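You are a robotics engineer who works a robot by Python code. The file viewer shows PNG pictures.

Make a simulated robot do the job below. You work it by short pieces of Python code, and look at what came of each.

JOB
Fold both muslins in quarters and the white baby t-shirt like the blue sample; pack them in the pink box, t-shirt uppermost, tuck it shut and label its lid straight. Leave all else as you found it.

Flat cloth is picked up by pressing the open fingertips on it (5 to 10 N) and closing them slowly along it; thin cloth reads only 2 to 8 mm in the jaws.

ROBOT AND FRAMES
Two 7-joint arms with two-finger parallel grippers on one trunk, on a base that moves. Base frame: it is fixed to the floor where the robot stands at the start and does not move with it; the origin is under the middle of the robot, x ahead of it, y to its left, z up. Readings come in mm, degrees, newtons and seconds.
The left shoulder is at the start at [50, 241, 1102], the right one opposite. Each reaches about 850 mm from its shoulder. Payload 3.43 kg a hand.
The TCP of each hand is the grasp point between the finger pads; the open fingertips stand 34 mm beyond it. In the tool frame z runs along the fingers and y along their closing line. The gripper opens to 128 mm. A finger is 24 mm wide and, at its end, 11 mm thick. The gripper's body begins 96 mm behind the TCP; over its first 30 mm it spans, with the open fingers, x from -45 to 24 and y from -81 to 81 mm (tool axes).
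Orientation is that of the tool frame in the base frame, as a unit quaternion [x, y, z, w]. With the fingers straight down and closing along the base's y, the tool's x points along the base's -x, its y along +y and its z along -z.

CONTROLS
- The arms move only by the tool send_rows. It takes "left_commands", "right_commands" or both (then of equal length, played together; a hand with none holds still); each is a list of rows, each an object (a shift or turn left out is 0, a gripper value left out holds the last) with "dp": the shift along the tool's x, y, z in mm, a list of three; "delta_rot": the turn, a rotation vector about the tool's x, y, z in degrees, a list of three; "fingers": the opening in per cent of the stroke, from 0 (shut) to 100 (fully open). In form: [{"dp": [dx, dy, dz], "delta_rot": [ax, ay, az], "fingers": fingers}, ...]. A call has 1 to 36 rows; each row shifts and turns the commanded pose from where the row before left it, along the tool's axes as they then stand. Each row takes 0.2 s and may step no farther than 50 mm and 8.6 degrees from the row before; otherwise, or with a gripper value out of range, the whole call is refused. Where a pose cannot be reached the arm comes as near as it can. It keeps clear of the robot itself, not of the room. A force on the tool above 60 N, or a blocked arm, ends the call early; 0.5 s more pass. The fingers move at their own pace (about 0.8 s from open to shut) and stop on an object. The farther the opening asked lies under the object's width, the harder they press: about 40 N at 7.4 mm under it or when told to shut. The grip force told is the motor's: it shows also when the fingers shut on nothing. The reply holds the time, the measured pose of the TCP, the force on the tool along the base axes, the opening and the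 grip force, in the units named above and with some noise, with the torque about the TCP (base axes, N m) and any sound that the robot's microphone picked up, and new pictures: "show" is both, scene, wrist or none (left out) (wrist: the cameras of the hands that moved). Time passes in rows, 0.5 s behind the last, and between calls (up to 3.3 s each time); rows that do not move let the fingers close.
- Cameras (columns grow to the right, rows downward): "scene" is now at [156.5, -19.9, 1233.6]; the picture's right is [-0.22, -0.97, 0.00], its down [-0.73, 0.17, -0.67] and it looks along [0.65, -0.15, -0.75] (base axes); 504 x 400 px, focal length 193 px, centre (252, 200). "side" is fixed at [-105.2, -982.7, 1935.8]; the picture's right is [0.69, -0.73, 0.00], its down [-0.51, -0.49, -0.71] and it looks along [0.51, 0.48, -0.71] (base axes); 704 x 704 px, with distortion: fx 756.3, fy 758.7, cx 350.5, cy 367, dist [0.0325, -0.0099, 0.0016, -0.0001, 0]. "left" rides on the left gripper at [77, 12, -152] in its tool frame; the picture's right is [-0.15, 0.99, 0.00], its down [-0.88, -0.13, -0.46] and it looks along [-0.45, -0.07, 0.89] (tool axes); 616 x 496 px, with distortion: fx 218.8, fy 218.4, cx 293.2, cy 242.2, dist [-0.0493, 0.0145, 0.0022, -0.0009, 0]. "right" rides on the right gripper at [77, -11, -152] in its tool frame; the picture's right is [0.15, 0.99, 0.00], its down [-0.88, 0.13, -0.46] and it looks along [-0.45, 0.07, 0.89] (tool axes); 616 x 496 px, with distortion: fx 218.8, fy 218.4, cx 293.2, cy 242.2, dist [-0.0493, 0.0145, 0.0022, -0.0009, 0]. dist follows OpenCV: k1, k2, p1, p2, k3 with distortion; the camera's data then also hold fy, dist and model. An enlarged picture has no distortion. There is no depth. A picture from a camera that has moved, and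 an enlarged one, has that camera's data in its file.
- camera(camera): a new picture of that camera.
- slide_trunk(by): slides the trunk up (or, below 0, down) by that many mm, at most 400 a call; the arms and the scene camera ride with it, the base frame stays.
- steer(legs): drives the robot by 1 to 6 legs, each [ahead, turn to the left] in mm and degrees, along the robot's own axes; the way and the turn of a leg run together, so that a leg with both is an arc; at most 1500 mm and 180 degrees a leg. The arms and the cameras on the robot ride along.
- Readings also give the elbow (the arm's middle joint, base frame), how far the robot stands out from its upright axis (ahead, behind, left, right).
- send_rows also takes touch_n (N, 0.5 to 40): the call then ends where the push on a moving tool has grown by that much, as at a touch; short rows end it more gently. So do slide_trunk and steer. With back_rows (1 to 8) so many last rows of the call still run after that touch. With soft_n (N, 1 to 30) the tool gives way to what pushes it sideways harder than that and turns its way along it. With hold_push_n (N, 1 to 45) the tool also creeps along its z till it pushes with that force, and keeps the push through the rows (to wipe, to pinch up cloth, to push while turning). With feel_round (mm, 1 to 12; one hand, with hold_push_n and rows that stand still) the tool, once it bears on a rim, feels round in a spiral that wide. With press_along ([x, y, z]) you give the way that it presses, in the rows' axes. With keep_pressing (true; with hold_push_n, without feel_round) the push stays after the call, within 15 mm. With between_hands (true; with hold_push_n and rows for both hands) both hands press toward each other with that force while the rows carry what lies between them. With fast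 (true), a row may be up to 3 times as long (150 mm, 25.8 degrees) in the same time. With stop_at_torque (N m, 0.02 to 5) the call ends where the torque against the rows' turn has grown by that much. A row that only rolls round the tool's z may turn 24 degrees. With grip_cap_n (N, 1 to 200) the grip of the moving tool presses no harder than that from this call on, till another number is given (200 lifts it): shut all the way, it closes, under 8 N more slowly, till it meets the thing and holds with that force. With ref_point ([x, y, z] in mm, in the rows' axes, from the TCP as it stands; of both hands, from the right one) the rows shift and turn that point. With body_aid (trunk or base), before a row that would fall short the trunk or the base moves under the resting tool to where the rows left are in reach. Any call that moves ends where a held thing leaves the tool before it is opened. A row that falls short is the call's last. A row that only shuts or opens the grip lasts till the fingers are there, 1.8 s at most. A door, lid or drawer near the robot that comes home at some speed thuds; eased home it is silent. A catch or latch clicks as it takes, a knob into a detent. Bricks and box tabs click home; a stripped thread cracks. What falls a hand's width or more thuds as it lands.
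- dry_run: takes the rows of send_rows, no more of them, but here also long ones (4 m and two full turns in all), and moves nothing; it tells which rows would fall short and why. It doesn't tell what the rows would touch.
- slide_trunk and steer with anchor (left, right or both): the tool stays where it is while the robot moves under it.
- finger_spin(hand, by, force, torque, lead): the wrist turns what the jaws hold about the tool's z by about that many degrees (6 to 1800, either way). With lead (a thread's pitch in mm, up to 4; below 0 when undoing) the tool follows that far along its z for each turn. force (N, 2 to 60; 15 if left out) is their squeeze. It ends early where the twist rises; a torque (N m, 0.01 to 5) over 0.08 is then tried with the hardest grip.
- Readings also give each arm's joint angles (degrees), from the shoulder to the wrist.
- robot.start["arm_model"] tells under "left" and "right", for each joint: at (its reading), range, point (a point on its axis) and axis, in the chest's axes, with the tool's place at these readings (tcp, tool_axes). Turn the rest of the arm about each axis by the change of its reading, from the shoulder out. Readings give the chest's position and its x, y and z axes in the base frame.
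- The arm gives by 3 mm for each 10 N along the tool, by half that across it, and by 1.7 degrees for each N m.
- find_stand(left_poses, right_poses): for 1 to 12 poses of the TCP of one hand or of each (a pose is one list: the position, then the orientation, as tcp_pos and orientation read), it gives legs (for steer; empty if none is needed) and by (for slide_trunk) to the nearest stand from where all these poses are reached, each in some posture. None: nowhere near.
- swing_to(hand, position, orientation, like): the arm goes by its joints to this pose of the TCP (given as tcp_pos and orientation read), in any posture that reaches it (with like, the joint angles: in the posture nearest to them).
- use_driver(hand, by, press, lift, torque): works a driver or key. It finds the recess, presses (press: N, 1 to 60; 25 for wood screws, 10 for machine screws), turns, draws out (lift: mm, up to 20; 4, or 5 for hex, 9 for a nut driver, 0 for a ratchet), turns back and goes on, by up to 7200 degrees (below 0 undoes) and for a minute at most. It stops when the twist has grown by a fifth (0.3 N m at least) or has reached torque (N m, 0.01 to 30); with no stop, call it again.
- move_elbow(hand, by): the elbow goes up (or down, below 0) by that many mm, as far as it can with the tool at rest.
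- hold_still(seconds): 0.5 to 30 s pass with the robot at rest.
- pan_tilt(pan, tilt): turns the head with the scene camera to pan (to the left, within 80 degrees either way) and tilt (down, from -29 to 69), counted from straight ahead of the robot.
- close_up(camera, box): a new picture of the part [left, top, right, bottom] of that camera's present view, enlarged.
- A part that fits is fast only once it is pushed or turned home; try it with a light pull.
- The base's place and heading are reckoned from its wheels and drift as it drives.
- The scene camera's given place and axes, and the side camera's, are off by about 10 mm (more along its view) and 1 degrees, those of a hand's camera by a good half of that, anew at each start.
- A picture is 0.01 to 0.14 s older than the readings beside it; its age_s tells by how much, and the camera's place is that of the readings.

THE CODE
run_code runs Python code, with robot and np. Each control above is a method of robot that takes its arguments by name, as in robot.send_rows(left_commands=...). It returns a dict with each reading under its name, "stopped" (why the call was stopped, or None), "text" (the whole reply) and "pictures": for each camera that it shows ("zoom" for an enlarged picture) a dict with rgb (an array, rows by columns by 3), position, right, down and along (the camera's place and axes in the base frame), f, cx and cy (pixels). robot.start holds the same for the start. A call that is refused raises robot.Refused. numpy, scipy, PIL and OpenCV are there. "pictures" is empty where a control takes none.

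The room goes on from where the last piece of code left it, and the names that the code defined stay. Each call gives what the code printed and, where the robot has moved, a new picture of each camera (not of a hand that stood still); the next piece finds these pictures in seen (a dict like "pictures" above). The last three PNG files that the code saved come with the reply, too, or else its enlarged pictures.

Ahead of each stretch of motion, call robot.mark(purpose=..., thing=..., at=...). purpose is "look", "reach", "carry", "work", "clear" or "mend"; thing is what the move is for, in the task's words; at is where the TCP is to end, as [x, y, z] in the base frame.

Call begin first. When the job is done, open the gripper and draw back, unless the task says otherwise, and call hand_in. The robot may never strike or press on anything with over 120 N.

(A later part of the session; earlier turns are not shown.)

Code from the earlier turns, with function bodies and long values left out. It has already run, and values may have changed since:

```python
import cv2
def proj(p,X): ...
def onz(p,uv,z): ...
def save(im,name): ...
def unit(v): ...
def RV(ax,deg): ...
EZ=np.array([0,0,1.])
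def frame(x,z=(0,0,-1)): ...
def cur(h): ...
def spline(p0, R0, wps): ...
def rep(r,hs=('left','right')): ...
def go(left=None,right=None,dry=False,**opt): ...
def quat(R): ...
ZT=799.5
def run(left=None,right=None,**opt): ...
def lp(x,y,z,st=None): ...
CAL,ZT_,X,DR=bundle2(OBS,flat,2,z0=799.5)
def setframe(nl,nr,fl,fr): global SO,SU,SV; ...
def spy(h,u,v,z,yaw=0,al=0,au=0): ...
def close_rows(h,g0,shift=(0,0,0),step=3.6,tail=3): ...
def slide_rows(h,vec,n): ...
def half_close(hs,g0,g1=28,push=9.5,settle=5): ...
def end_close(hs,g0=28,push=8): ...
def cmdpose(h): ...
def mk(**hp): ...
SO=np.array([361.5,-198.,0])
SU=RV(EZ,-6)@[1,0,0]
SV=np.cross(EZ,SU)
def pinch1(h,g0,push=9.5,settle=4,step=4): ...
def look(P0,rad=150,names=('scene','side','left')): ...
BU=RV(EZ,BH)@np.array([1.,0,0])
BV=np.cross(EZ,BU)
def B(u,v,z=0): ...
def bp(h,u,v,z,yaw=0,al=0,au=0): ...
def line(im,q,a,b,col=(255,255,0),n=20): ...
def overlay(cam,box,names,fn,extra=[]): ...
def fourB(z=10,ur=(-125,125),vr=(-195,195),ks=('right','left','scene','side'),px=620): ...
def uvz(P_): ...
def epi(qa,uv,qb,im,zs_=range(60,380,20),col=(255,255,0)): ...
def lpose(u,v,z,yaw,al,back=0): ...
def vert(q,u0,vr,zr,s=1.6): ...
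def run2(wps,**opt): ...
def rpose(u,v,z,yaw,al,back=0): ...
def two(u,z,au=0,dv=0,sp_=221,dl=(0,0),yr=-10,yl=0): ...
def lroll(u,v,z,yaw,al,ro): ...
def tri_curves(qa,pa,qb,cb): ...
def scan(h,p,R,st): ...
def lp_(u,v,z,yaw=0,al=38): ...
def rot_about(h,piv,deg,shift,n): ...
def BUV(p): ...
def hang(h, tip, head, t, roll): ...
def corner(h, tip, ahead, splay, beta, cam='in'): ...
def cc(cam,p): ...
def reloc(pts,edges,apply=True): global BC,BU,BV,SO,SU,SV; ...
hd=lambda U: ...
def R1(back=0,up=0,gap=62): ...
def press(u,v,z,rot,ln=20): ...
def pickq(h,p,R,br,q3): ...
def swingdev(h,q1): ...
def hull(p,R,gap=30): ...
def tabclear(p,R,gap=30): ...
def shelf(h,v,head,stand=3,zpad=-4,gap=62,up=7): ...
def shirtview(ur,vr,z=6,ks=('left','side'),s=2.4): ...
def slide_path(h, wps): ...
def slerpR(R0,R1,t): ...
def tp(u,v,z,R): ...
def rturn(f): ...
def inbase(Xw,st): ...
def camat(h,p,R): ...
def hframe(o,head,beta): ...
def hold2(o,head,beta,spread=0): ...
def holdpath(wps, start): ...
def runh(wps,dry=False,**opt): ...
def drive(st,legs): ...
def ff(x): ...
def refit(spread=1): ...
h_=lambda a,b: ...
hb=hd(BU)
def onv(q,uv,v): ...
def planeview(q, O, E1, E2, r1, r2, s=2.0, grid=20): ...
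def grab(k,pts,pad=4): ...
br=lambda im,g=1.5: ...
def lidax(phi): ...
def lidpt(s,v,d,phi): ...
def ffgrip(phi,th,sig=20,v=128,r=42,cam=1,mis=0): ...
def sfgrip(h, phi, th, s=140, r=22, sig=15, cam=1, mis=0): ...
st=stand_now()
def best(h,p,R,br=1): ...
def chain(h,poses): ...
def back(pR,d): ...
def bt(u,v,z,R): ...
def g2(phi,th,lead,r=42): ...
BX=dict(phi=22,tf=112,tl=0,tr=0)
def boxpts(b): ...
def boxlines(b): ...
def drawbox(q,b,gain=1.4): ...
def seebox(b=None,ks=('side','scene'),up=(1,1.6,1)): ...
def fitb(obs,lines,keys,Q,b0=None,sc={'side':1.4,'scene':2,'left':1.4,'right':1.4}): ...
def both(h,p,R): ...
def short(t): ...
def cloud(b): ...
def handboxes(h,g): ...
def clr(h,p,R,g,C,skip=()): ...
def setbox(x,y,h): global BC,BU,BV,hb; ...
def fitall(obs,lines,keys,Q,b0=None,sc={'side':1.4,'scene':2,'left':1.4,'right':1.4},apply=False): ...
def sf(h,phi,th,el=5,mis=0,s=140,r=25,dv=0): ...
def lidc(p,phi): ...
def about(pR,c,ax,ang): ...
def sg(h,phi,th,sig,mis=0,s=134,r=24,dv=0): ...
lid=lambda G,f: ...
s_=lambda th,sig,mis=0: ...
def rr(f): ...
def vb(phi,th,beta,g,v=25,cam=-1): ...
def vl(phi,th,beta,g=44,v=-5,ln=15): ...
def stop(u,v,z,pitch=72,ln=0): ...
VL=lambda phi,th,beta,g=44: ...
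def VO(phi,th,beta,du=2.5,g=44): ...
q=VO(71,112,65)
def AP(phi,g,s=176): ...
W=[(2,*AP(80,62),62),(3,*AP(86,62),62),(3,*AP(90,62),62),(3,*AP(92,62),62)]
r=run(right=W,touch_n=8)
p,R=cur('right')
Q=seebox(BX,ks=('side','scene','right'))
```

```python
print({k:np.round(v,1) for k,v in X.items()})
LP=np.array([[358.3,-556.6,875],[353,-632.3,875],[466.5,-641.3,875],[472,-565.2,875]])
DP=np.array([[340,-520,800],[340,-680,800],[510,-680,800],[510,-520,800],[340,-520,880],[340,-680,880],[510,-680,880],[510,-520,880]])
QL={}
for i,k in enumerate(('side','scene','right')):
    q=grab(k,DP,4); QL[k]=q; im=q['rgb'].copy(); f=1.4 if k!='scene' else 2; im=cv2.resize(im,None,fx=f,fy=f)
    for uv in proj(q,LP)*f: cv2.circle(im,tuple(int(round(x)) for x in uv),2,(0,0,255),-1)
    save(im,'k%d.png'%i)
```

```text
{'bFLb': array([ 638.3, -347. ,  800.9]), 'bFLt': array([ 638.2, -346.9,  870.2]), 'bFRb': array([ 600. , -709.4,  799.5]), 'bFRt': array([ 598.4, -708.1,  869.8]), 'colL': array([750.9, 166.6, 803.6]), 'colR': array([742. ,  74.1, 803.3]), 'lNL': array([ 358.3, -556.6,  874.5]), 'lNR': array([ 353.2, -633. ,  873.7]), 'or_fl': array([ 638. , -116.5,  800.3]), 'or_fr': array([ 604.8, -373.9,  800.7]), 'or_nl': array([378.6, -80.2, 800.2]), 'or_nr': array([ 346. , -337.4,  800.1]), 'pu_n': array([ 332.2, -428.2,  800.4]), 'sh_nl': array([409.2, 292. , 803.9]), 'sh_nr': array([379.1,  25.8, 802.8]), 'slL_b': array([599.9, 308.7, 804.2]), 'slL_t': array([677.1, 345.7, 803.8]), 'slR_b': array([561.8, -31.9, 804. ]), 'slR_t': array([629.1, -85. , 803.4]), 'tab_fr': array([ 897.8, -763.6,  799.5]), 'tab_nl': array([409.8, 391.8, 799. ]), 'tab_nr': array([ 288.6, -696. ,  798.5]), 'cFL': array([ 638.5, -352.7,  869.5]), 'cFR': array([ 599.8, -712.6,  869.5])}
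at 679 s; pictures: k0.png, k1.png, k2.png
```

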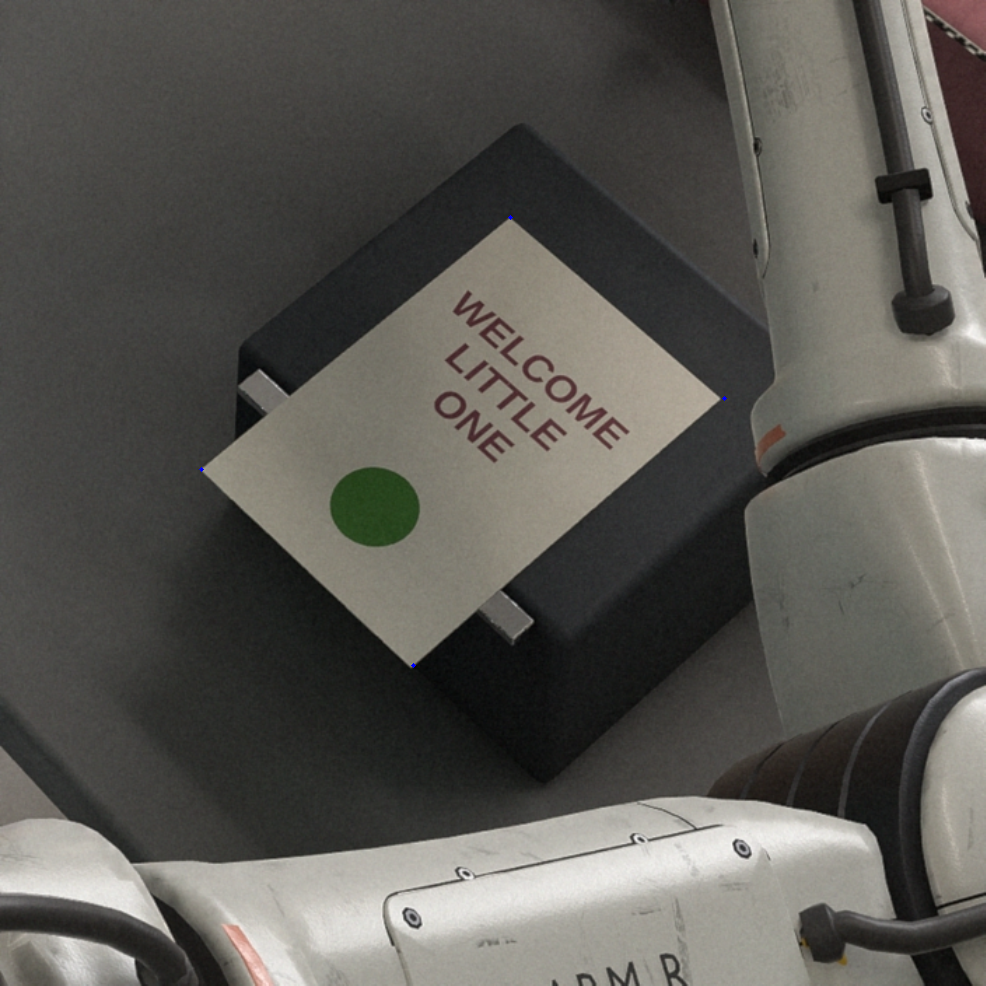

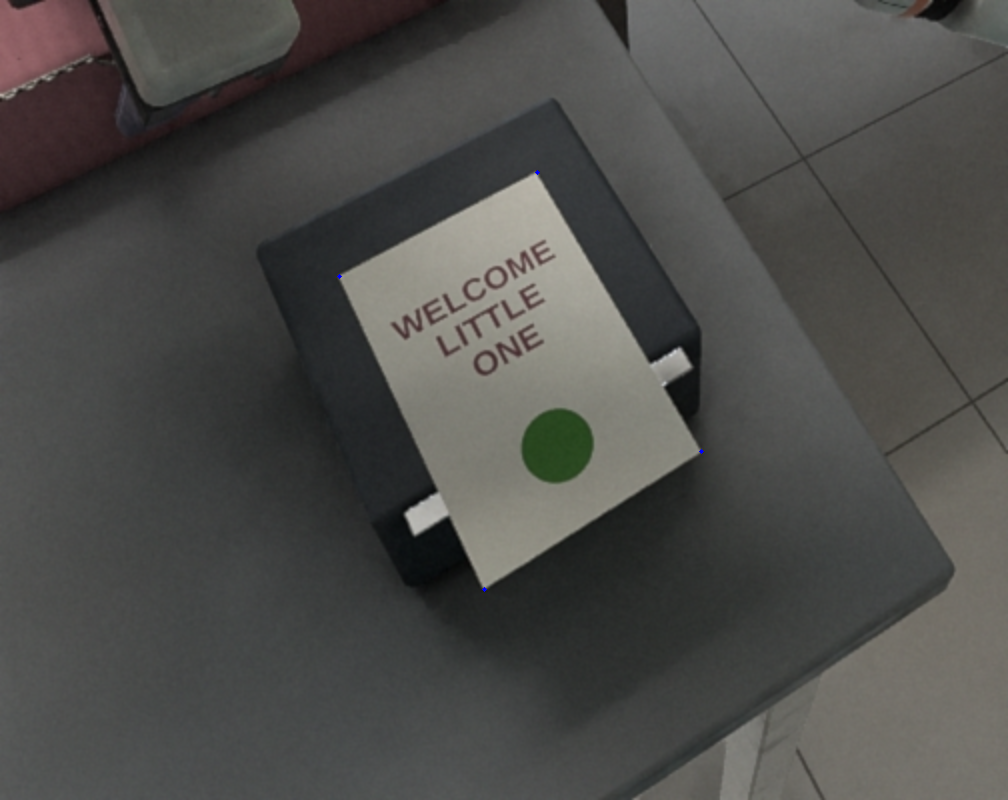

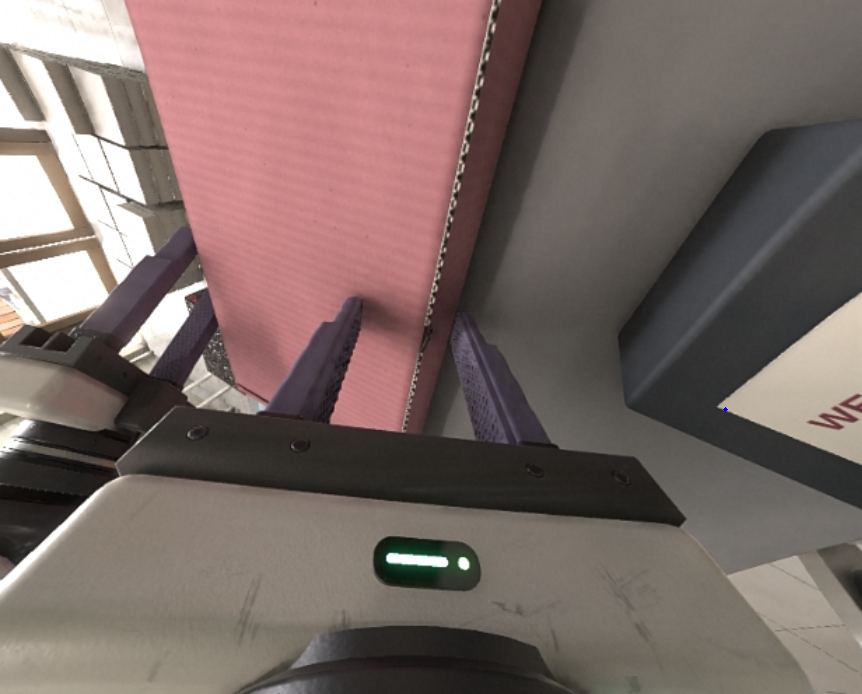

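```python
LN=(LP[0]+LP[1])/2; LA=unit((LP[2]+LP[3])/2-LN); LB=np.cross(EZ,LA); hl=np.degrees(np.arctan2(LA[1],LA[0])); print(LN,hl)
for a,b in (((414,536),(239,392)),((692,366),(513,644)),((484,588),(202,469)),((701,451),(413,666)),((340,276),(511,218)),((537,173),(722,399))):
    P1=onz(QL['scene'],np.array(a)/2,874); P2=onz(QL['side'],np.array(b)/1.4,874)
    print([(round((P-LN)@LA,1),round((P-LN)@LB,1)) for P in (P1,P2)])
fitall([('side','rimFL',(41,334)),('side','rimFR',(645,790)),('side','botFR',(622,881)),('side','rimBR',(938,524)),('side','rimBL',(335,126)),('scene','rimFL',(115,675)),('scene','botFL',(207,742)),('scene','rimBL',(78,324))],[],[],Q,BX,apply=True);
```

```text
[ 355.6 -594.5  875. ] -4.429559298977614
[(np.float64(24.2), np.float64(49.9)), (np.float64(23.1), np.float64(48.3))]
[(np.float64(25.0), np.float64(-49.8)), (np.float64(23.1), np.float64(-50.3))]
[(np.float64(0.2), np.float64(37.9)), (np.float64(0.3), np.float64(38.1))]
[(np.float64(0.4), np.float64(-38.1)), (np.float64(0.4), np.float64(-37.8))]
[(np.float64(114.2), np.float64(37.9)), (np.float64(114.1), np.float64(38.2))]
[(np.float64(114.3), np.float64(-38.2)), (np.float64(114.0), np.float64(-37.8))]
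box [ 722.5 -544.2   -3.7] was [ 730.2 -544.    -4.1] {} [ 1. -2.  1.  0. -4. -0. -6. -4. -0. -1.  2. -2.  3.  1.  3. -1.]
at 679 s; pictures: none, as the robot has not moved
```

```python
def lgrip(psi=0,pitch=0,depth=22,off=0,cam=-1):
    z0=RV(EZ,psi)@LA; x=cam*np.cross(EZ,z0); z=z0*np.cos(np.radians(pitch))-EZ*np.sin(np.radians(pitch))
    return LN+depth*LA+off*LB-34*z,frame(x,z)
def lplace(G,tilt,h=0):
    # hand pose that puts the label's far edge h above the lid, label centred, tilted by 'tilt'
    LF=LN+114*LA; M=RV(BV,tilt)@RV(EZ,hb-hl); return B(57,0,70+h)+M@(G[0]-LF),M@G[1]
st0=st
def standback(d,dz=0,turn=0):
    a=np.radians(st0[2]+turn/2); return (st0[0]-d*np.cos(a),st0[1]-d*np.sin(a),st0[2]+turn,st0[3]+dz)
for d in (100,150,200):
  for dz in (0,-100):
    st=standback(d,dz)
    for psi in (0,15,30):
        G=lgrip(psi); w=G[0]-236*G[1][:,2]; wb=RV(EZ,-st[2])@(w-[st[0],st[1],0])
        print(d,dz,psi,'wrist in base',wb[:2].round(),best('right',*back(G,45)),best('right',*G),best('right',*lplace(G,16)),'| L',best('left',*stop(45,0,70,45,20)))
st=st0
for psi in (0,15,30):
    G=lgrip(psi); f=lambda q:list(q[0])+list(quat(q[1]))
    print(psi,robot.find_stand(right_poses=[f(back(G,45)),f(G),f(lplace(G,16))],left_poses=[f(stop(45,0,70,45,20))])['text'])
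```

```text
100 0 0 wrist in base [147. -96.] m25 [29, 32, -112, 118, -73, -88, 11] m28 [35, 30, -110, 115, -67, -86, 13] m19 [60, -4, -91, 64, -16, -51, 2] | L m54 [73, 31, -89, 71, 42, -41, -109]
100 0 15 wrist in base [ 176. -160.] m22 [42, 44, -120, 121, -78, -73, 24] m26 [48, 39, -120, 118, -70, -73, 25] m28 [61, 5, -90, 68, -17, -31, 4] | L m54 [73, 31, -89, 71, 42, -41, -109]
100 0 30 wrist in base [ 222. -214.] m25 [48, 55, -119, 118, -93, -53, 44] m28 [51, 48, -117, 115, -85, -52, 42] m32 [63, 9, -90, 61, -45, -6, 33] | L m54 [73, 31, -89, 71, 42, -41, -109]
100 -100 0 wrist in base [147. -96.] m6 [-57, -15, -27, 137, 82, -12, 157] m10 [56, 26, -120, 133, -52, -102, 6] m22 [73, -1, -91, 76, -1, -59, -4] | L m57 [84, 34, -88, 77, 52, -50, -114]
100 -100 15 wrist in base [ 176. -160.] m2 [71, 37, -142, 141, -62, -91, 20] m7 [76, 32, -138, 136, -53, -90, 24] m31 [72, 9, -89, 80, 2, -38, -8] | L m57 [84, 34, -88, 77, 52, -50, -114]
100 -100 30 wrist in base [ 222. -214.] m6 [78, 58, -140, 137, -77, -57, 37] m10 [76, 51, -132, 133, -68, -56, 34] m36 [74, 14, -90, 74, 12, -13, -16] | L m57 [84, 34, -88, 77, 52, -50, -114]
150 0 0 wrist in base [197. -96.] m28 [36, 32, -110, 116, -67, -85, 15] m32 [41, 29, -109, 111, -61, -82, 17] m13 [63, -10, -91, 47, -15, -40, 5] | L m44 [75, 22, -89, 51, 54, -35, -123]
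150 0 15 wrist in base [ 226. -160.] m26 [45, 45, -116, 118, -73, -67, 28] m31 [50, 39, -115, 113, -67, -65, 29] m22 [63, -1, -88, 51, -19, -20, 6] | L m44 [75, 22, -89, 51, 54, -35, -123]
150 0 30 wrist in base [ 272. -214.] m31 [49, 54, -112, 113, -93, -47, 51] m35 [49, 48, -107, 109, -87, -43, 48] m22 [69, 0, -100, 39, -132, -11, 132] | L m44 [75, 22, -89, 51, 54, -35, -123]
150 -100 0 wrist in base [197. -96.] m9 [61, 27, -124, 134, -50, -103, 11] m15 [67, 25, -122, 129, -42, -99, 16] m18 [74, -5, -89, 62, 1, -49, -6] | L m48 [87, 25, -93, 59, 62, -43, -124]
150 -100 15 wrist in base [ 226. -160.] m7 [77, 39, -139, 136, -56, -84, 26] m13 [76, 37, -131, 131, -50, -78, 27] m27 [75, 4, -91, 65, 5, -28, -8] | L m48 [87, 25, -93, 59, 62, -43, -124]
150 -100 30 wrist in base [ 272. -214.] m12 [78, 58, -132, 131, -75, -50, 43] m17 [78, 50, -127, 126, -67, -50, 41] m30 [75, 7, -89, 57, 65, -5, -69] | L m48 [87, 25, -93, 59, 62, -43, -124]
200 0 0 wrist in base [247. -96.] m32 [43, 32, -110, 112, -60, -81, 19] m38 [46, 29, -107, 106, -56, -77, 21] far | L far
200 0 15 wrist in base [ 276. -160.] m31 [49, 43, -113, 112, -70, -61, 33] m37 [50, 39, -108, 106, -67, -57, 32] m7 [66, -16, -90, 17, -86, -5, 77] | L far
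200 0 30 wrist in base [ 322. -214.] m37 [49, 52, -104, 106, -95, -40, 58] m42 [47, 45, -99, 101, -92, -36, 56] far | L far
200 -100 0 wrist in base [247. -96.] m14 [73, 25, -128, 130, -40, -100, 21] m21 [76, 24, -125, 123, -34, -93, 25] m11 [76, -12, -92, 42, 5, -36, -7] | L m25 [89, 10, -104, 29, 92, -35, -146]
200 -100 15 wrist in base [ 276. -160.] m13 [79, 42, -132, 130, -53, -73, 30] m20 [77, 38, -125, 124, -48, -68, 30] m19 [76, -3, -90, 45, 14, -16, -17] | L m25 [89, 10, -104, 29, 92, -35, -146]
200 -100 30 wrist in base [ 322. -214.] m20 [76, 57, -123, 123, -75, -42, 49] m26 [74, 50, -118, 118, -68, -41, 46] m17 [73, -5, -77, 28, 138, -17, -153] | L m25 [89, 10, -104, 29, 92, -35, -146]
0 legs: [[0.0, -63.4], [-167.7, 0.0], [0.0, 48.4]]
by: -100.0
15 legs: [[0.0, -45.0], [-106.1, 0.0], [0.0, 45.0]]
by: -100.0
30 legs: []
by: 0.0
at 679 s; pictures: scene, side
```

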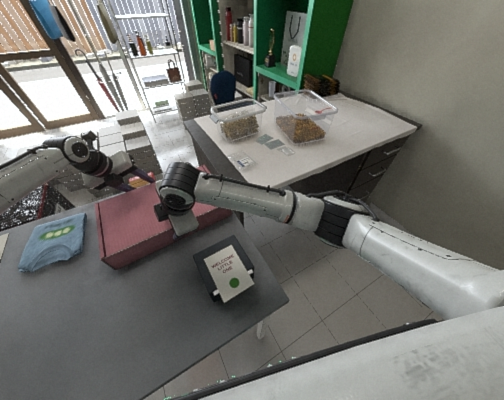

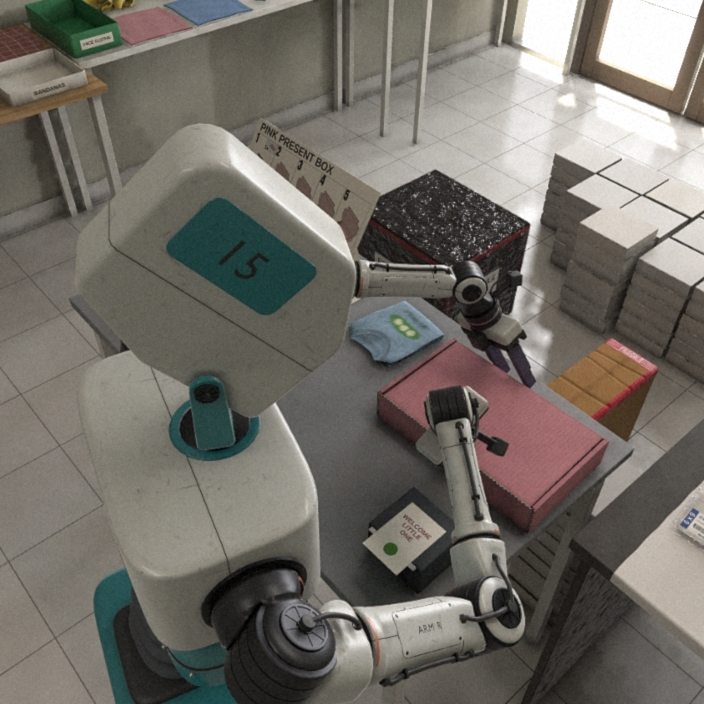

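```python
for k,uv in (('side',(521,123)),('side',(240,343)),('side',(566,643)),('scene',(555,99)),('scene',(258,248)),('scene',(698,328)),('scene',(373,515))):
    P=onz(QL[k],np.array(uv)/(1.4 if k=='side' else 2),872); print(k,round((P-LN)@LA),round((P-LN)@LB),BUV(P))
def dcloud():
    pts=[LN+a*LA+b*LB+EZ*(z-875) for a in np.linspace(33,140,22) for b in np.linspace(-60,60,25) for z in (800,825,850,873)]
    bar=[LN+a*LA+b*LB+EZ*z for a in (24,28,32) for b in np.linspace(-50,50,26) for z in (-1,-4)]
    tab=[SO+a*SU+b*SV for a in np.arange(-19,420,12) for b in np.arange(-492,0,12)]
    tab=np.array(tab); tab[:,2]=ZT
    return {'disp':np.array(pts),'bar':np.array(bar),'table':tab}
DC=dcloud(); print(SO,SU,SV,DC['table'][0],X['tab_nr'])
BX.update(phi=90,tf=90,tl=90,tr=90); CB=cloud(BX); CA={**DC,'lid':CB['lid'],'wall':CB['wall']}
pR,RR=cur('right')
for psi in (25,30,35,40):
    G=lgrip(psi,0,20-12*np.sin(np.radians(psi)),-4); pre=back(G,35)
    w1=bt(-112,-8,112,slerpR(RR,G[1],0.06)); w2=bt(-260,-70,165,slerpR(RR,G[1],0.45)); w3=(pre[0]+[0,0,45],slerpR(RR,G[1],0.9))
    print(psi,short(chain('right',[w1,w2,w3,pre,G,(G[0]+[-8,0,30],G[1]),lplace(G,22,60),lplace(G,22)])))
    print('   ',best('right',*pre),clr('right',*G,20,CA)[:3],[clr('right',*lplace(G,t),0,CA)[:3] for t in (16,22)])
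```

```text
side 140 59 [-222.5  -16.9   72.5]
side 34 60 [-327.6  -14.7   72.5]
side 34 -58 [-329.6 -132.9   72.5]
scene 140 -59 [-223.9 -134.4   72.5]
scene 140 59 [-222.2  -17.1   72.5]
scene 36 -59 [-327.9 -133.1   72.5]
scene 37 58 [-325.1  -16.3   72.5]
[ 362.3 -208.7    0. ] [ 1.  -0.1  0. ] [0.1 1.  0. ] [ 284.  -694.8  799.5] [ 288.6 -696.   798.5]
25 right hand would fall short: row 2, 3, 4, 5, 6, 7 (row 2: joint 4 at its end (1 is at the shoulder); short by 19.0 mm and 3.0 degrees; another posture of the arm reaches the last pose; with body_aid the robot looks for a place from which the rows are in reach)
    m19 [35, 53, -125, 125, -95, -68, 27] [(7.3, 'f+', 'bar'), (11.7, 'f-', 'bar'), (13.3, 'f+', 'disp')] [[(-7.3, 'body', 'disp'), (13.4, 'f+', 'lid'), (15.7, 'f+b', 'lid')], [(20.4, 'body', 'disp'), (23.2, 'f+', 'lid'), (30.0, 'f+b', 'lid')]]
30 right hand would fall short: row 2, 3, 4, 5, 6, 7 (row 2: joint 4 at its end (1 is at the shoulder); short by 18.0 mm and 3.0 degrees; another posture of the arm reaches the last pose; with body_aid the robot looks for a place from which the rows are in reach)
    m19 [38, 56, -126, 124, -99, -62, 33] [(7.2, 'f+', 'bar'), (11.7, 'f-', 'bar'), (13.4, 'f+', 'disp')] [[(-7.3, 'body', 'disp'), (13.5, 'f+', 'lid'), (15.1, 'f+b', 'lid')], [(20.4, 'body', 'disp'), (23.2, 'f+', 'lid'), (29.3, 'f+b', 'lid')]]
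35 right hand would fall short: row 2, 3, 4, 5, 6, 7 (row 2: joint 4 at its end (1 is at the shoulder); short by 17.0 mm and 2.0 degrees; another posture of the arm reaches the last pose; with body_aid the robot looks for a place from which the rows are in reach)
    m20 [37, 61, -120, 124, -106, -54, 42] [(7.2, 'f+', 'bar'), (11.7, 'f-', 'bar'), (13.4, 'f+', 'disp')] [[(-4.4, 'body', 'disp'), (13.5, 'f+', 'lid'), (14.8, 'f+b', 'lid')], [(20.5, 'body', 'disp'), (23.3, 'f+', 'lid'), (28.4, 'f+b', 'lid')]]
40 right hand would fall short: row 2, 3, 4, 5, 6, 7 (row 2: joint 4 at its end (1 is at the shoulder); short by 15.0 mm and 2.0 degrees; another posture of the arm reaches the last pose; with body_aid the robot looks for a place from which the rows are in reach)
    m21 [42, 63, -122, 122, -112, -50, 50] [(7.3, 'f+', 'bar'), (8.2, 'body', 'table'), (11.7, 'f-', 'bar')] [[(0.5, 'body', 'disp'), (13.4, 'f+', 'lid'), (13.7, 'f+b', 'lid')], [(20.6, 'body', 'disp'), (23.2, 'f+', 'lid'), (27.4, 'f+b', 'lid')]]
at 679 s; pictures: scene, side
```

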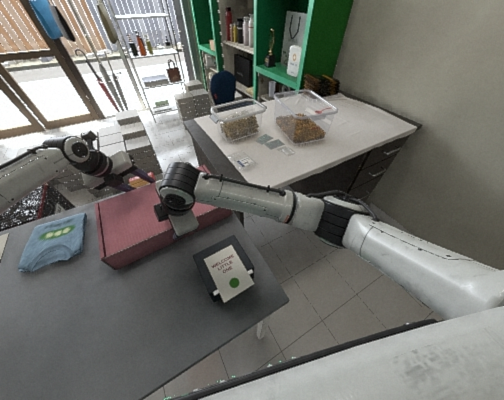

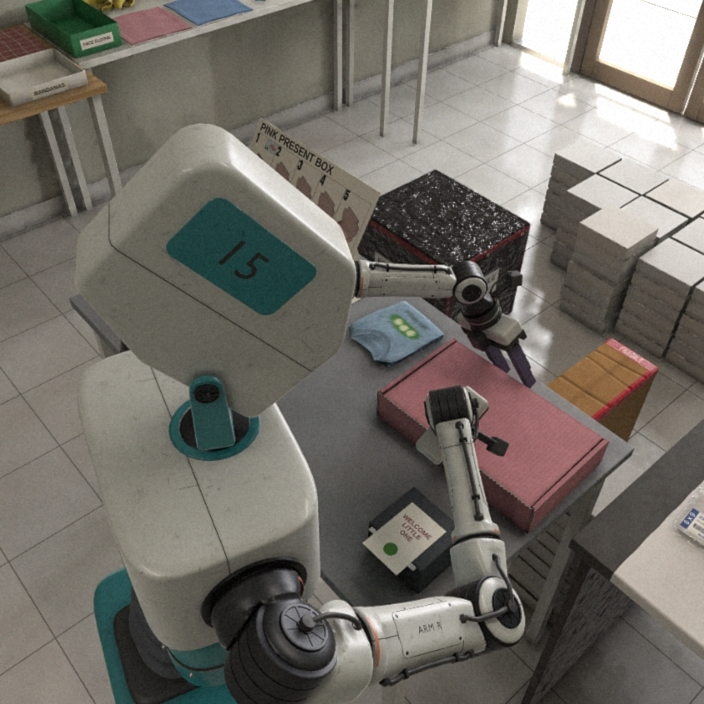

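```python
CA2={**CA,'label':np.array([LN+a*LA+b*LB for a in np.linspace(0,114,24) for b in np.linspace(-38,38,16)])}
for psi in (30,35):
    G=lgrip(psi,0,19.5-12*np.sin(np.radians(psi)),-4); pre=back(G,32)
    WR=[(2,*bt(-112,-10,100,slerpR(RR,G[1],0.08)),None),(5,*bt(-165,-45,140,slerpR(RR,G[1],0.58)),36),(4,*bt(-265,-88,128,slerpR(RR,G[1],0.95)),36),(3,pre[0]+[6,4,36],G[1],36),(3,*pre,36)]
    print(psi,BUV(pre[0]+34*pre[1][:,2])); go(right=WR,dry=True)
    print([(k,clr('right',p,R,g or 62,CA2)[0]) for k,(p,R,g) in enumerate(spline(pR,RR,WR))])
    print(short(chain('right',[w[1:3] for w in WR]+[G,(G[0]+[-6,0,25],G[1]),bt(-230,-60,150,G[1]),lplace(G,21,50),lplace(G,21)])))
```

```text
30 [-377.2  -93.9   75.5]
{'right_commands': (np.float64(44.0), np.float64(6.6), 17)}
every row is in reach
[(0, (19.0, 'f+', 'wall')), (1, (30.9, 'f+', 'wall')), (2, (37.1, 'f+', 'wall')), (3, (47.9, 'f+', 'wall')), (4, (57.7, 'f+', 'wall')), (5, (54.4, 'f+b', 'disp')), (6, (45.6, 'body', 'label')), (7, (32.9, 'body', 'disp')), (8, (16.6, 'body', 'label')), (9, (12.4, 'body', 'label')), (10, (15.0, 'f+b', 'label')), (11, (9.1, 'f+b', 'label')), (12, (12.4, 'f+', 'label')), (13, (6.8, 'f+', 'label')), (14, (5.9, 'f+', 'label')), (15, (8.6, 'f+', 'label')), (16, (19.9, 'f+', 'label'))]
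every row is in reach
35 [-376.7  -96.3   75.5]
{'right_commands': (np.float64(43.7), np.float64(6.8), 17)}
every row is in reach
[(0, (19.0, 'f+', 'wall')), (1, (30.8, 'f+', 'wall')), (2, (36.9, 'f+', 'wall')), (3, (47.6, 'f+', 'wall')), (4, (57.3, 'f+', 'wall')), (5, (54.6, 'f+b', 'disp')), (6, (46.0, 'body', 'label')), (7, (32.7, 'body', 'disp')), (8, (17.5, 'body', 'bar')), (9, (15.1, 'body', 'label')), (10, (15.1, 'f+b', 'label')), (11, (9.2, 'f+b', 'label')), (12, (12.3, 'f+', 'label')), (13, (6.1, 'f+', 'label')), (14, (4.3, 'f+', 'label')), (15, (7.6, 'f+', 'label')), (16, (19.2, 'f+', 'label'))]
every row is in reach
at 679 s; pictures: scene, side
```

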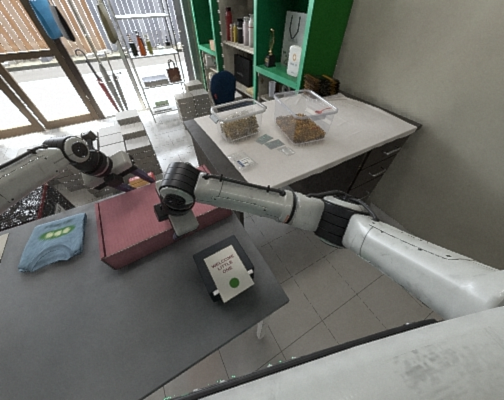

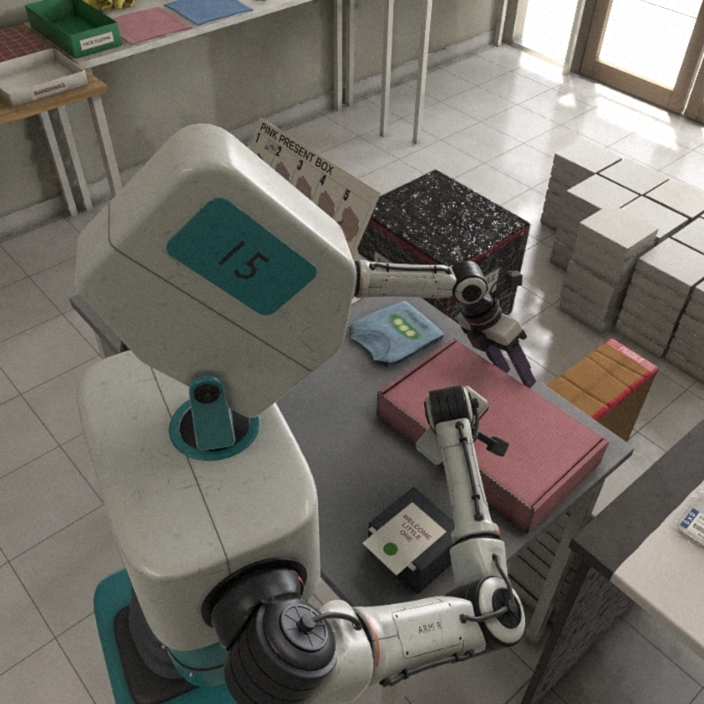

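```python
psi=30; G=lgrip(psi,0,13.5,-4); pre=back(G,34)
WR=[(2,*bt(-112,-10,100,slerpR(RR,G[1],0.08)),None),(5,*bt(-168,-58,146,slerpR(RR,G[1],0.60)),26),(4,*bt(-272,-108,134,slerpR(RR,G[1],0.96)),26),(3,pre[0]+[-2,-8,42],G[1],26),(3,*pre,26)]
d=go(right=WR,dry=True)
cl=[clr('right',p,R,g or 62,CA2)[0] for p,R,g in spline(pR,RR,WR)]; print(cl)
if 'every row is in reach' in d['text'] and min(c[0] for c in cl)>=15:
    robot.mark(purpose='reach',thing='label',at=G[0].tolist())
    r=run(right=WR)
    QL={}
    for i,k in enumerate(('side','scene','right')):
        q=grab(k,DP-[30,0,0],4); QL[k]=q; im=q['rgb'].copy(); f=1.4 if k!='scene' else 2; im=cv2.resize(im,None,fx=f,fy=f)
        for uv in proj(q,LP)*f: cv2.circle(im,tuple(int(round(x)) for x in uv),2,(0,0,255),-1)
        p,R=cur('right')
        for uv in proj(q,[p+34*R[:,2]+a*R[:,0]+b*R[:,1] for a in (-12,12) for b in (-13,13)])*f: cv2.circle(im,tuple(int(round(x)) for x in uv),2,(0,255,0),-1)
        save(im,'k%d.png'%i)
```

```text
{'right_commands': (np.float64(45.6), np.float64(6.9), 17)}
every row is in reach
[(19.1, 'f+', 'wall'), (30.9, 'f+', 'wall'), (38.3, 'f+', 'wall'), (50.4, 'f+', 'wall'), (61.3, 'f+', 'wall'), (60.1, 'body', 'label'), (50.1, 'body', 'disp'), (37.5, 'body', 'disp'), (21.8, 'body', 'label'), (26.4, 'body', 'label'), (26.8, 'f+b', 'label'), (21.6, 'f+b', 'label'), (23.5, 'f+', 'label'), (20.5, 'f+', 'label'), (13.2, 'f+', 'label'), (11.2, 'f+', 'label'), (16.4, 'f+', 'label')]
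at 679 s; pictures: scene, side
```

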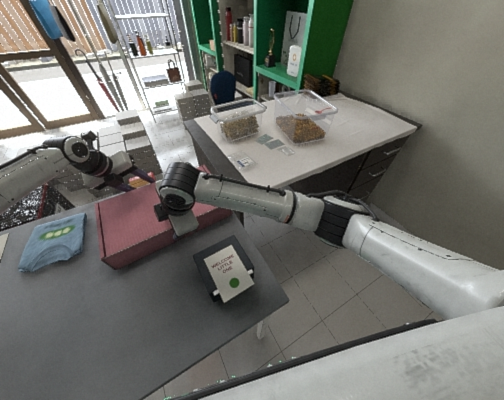

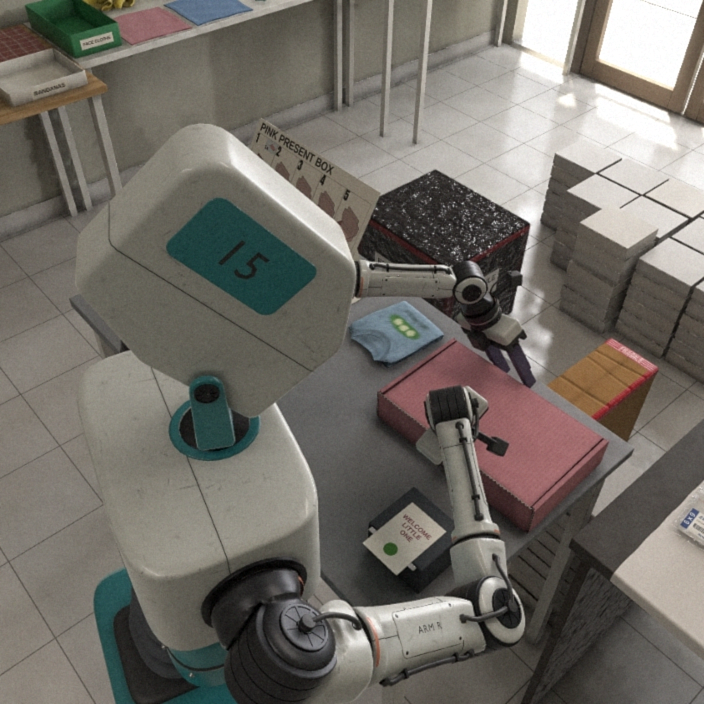

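```python
pre=back(G,39)
WR=[(2,*bt(-112,-10,100,slerpR(RR,G[1],0.08)),None),(5,*bt(-168,-58,146,slerpR(RR,G[1],0.60)),26),(4,*bt(-272,-108,134,slerpR(RR,G[1],0.96)),26),(4,pre[0]+[-2,-6,42],G[1],26),(3,*pre,26)]
print(min(clr('right',p,R,g or 62,CA2)[0] for p,R,g in spline(pR,RR,WR)))
robot.mark(purpose='reach',thing='label',at=G[0].tolist())
r=run(right=WR)
def seelabel(gap=26):
    QL={}
    for i,k in enumerate(('side','scene','right')):
        q=grab(k,DP-[30,0,0],4); QL[k]=q; im=q['rgb'].copy(); f=1.4 if k!='scene' else 2; im=cv2.resize(im,None,fx=f,fy=f)
        for uv in proj(q,LP)*f: cv2.circle(im,tuple(int(round(x)) for x in uv),2,(0,0,255),-1)
        p,R=cur('right')
        for uv in proj(q,[p+34*R[:,2]+a*R[:,0]+b*R[:,1] for a in (-12,12) for b in (-gap/2,gap/2)])*f: cv2.circle(im,tuple(int(round(x)) for x in uv),2,(0,255,0),-1)
        save(im,'k%d.png'%i)
    return QL
QL=seelabel()
```

```text
(15.7, 'f+', 'label')
t 683.1 stopped: None
  right tcp [ 303.3 -632.5  876.3] tip [ 334.  -617.8  876.1] F [ 0.5  0.3 -0.4] gap 26.0 grip 0.2 q [-54.  17.  -7. 125. -56.  36. -35.] elb [-183. -708.  999.]
  | right joints allow a turn about the tool's z of: [30.0, -30.0]
  | stops so far: 1
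at 683 s; pictures: scene, right, side, k0.png, k1.png, k2.png
```

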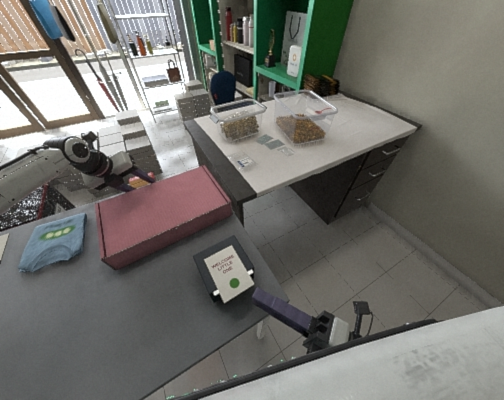

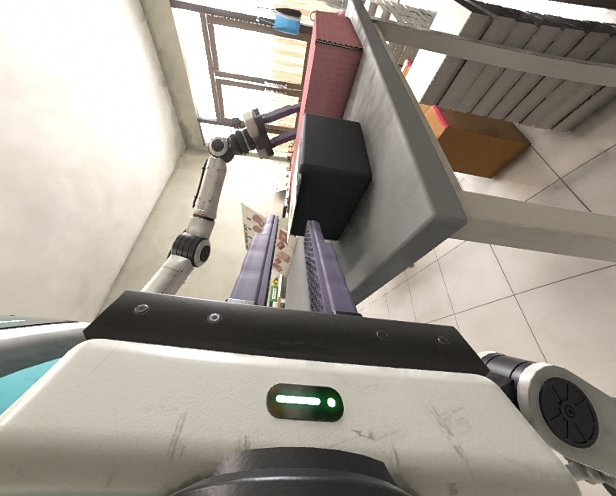

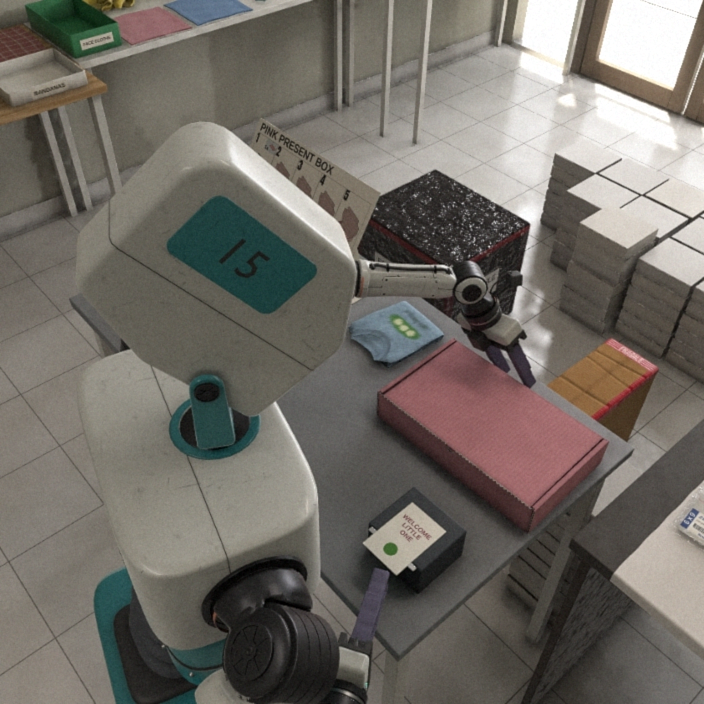

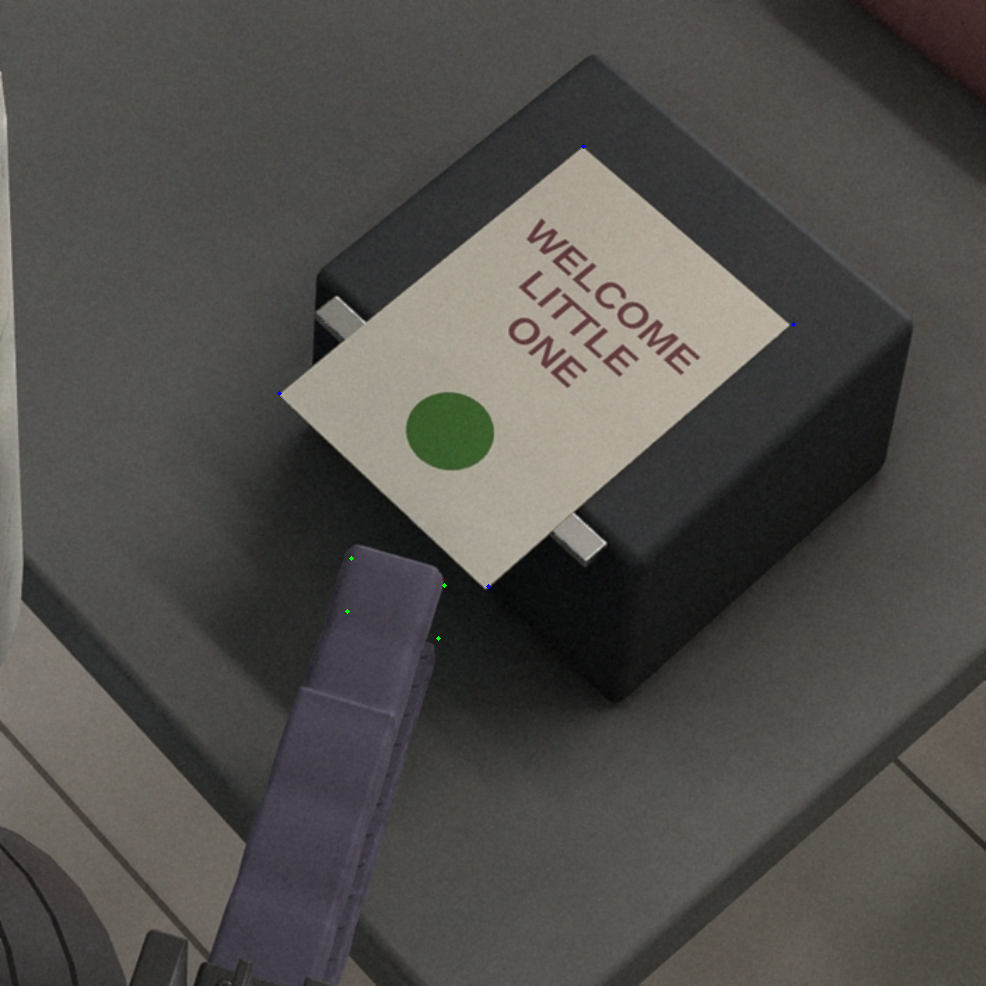

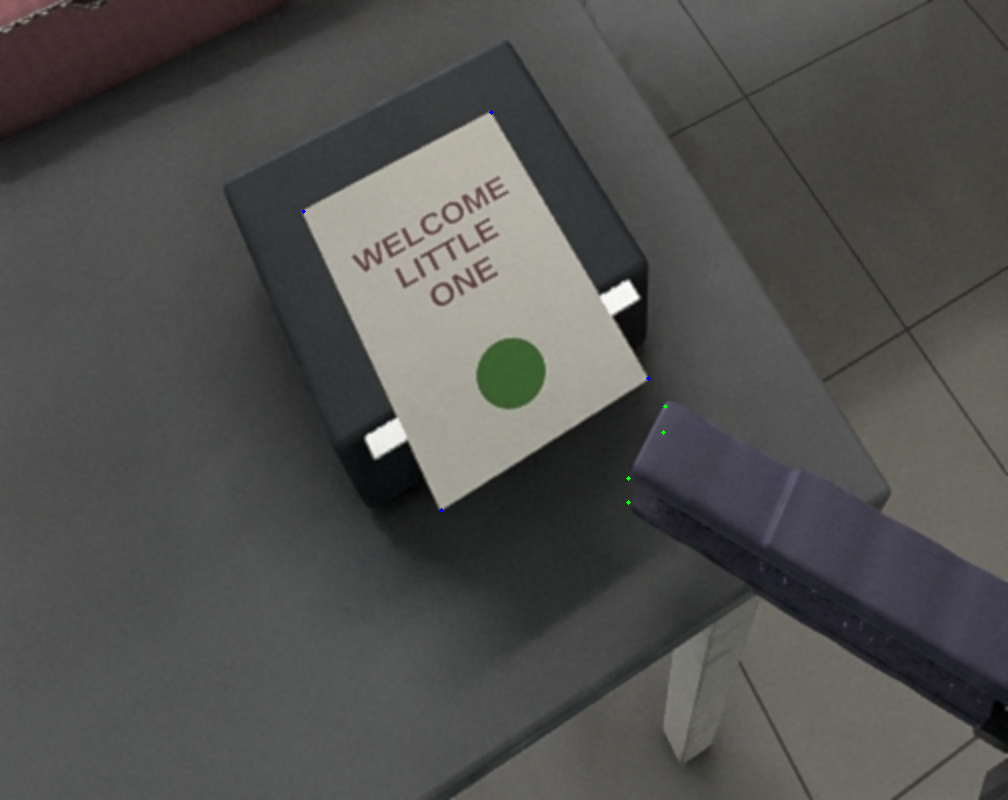

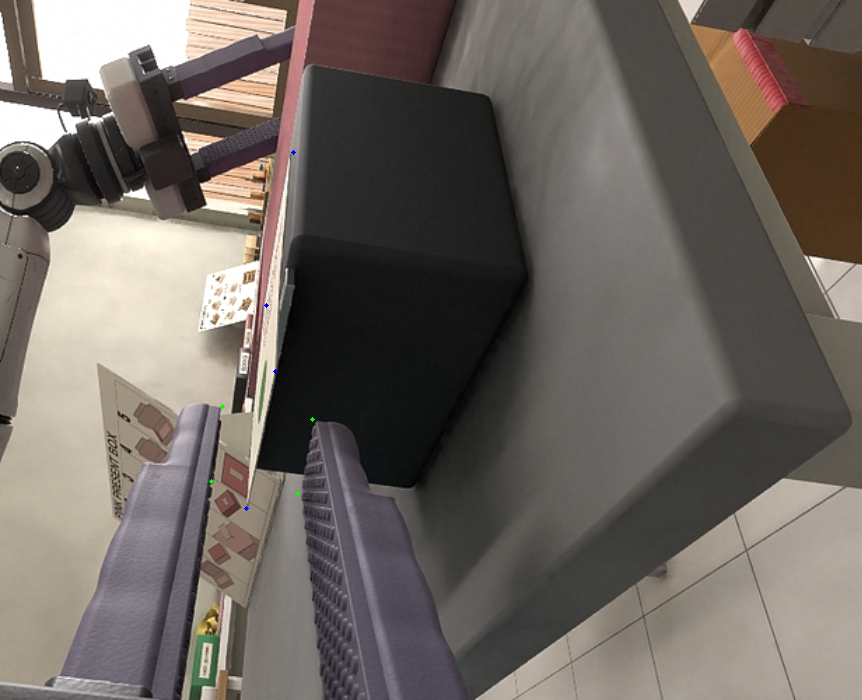

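```python
G=lgrip(psi,0,14.5,-4)
print(short(chain('right',[G,(G[0]+[-6,0,25],G[1]),bt(-230,-60,150,G[1]),lplace(G,21,50),lplace(G,21)])))
robot.mark(purpose='reach',thing='label',at=G[0].tolist())
r=run(right=[(2,*back(G,8),20),(2,*G,16)])
QL=seelabel(16)
```

```text
every row is in reach
t 684.2 stopped: None
  right tcp [ 338.7 -614.4  874. ] tip [ 369.2 -599.5  874. ] F [ 0.2  0.7 -0.5] gap 15.9 grip 0.0 q [-46.  17. -14. 123. -61.  30. -31.] elb [-158. -716.  971.]
  | right joints allow a turn about the tool's z of: [130.0, -100.0]
  | stops so far: 1
at 684 s; pictures: scene, right, side, k0.png, k1.png, k2.png
```

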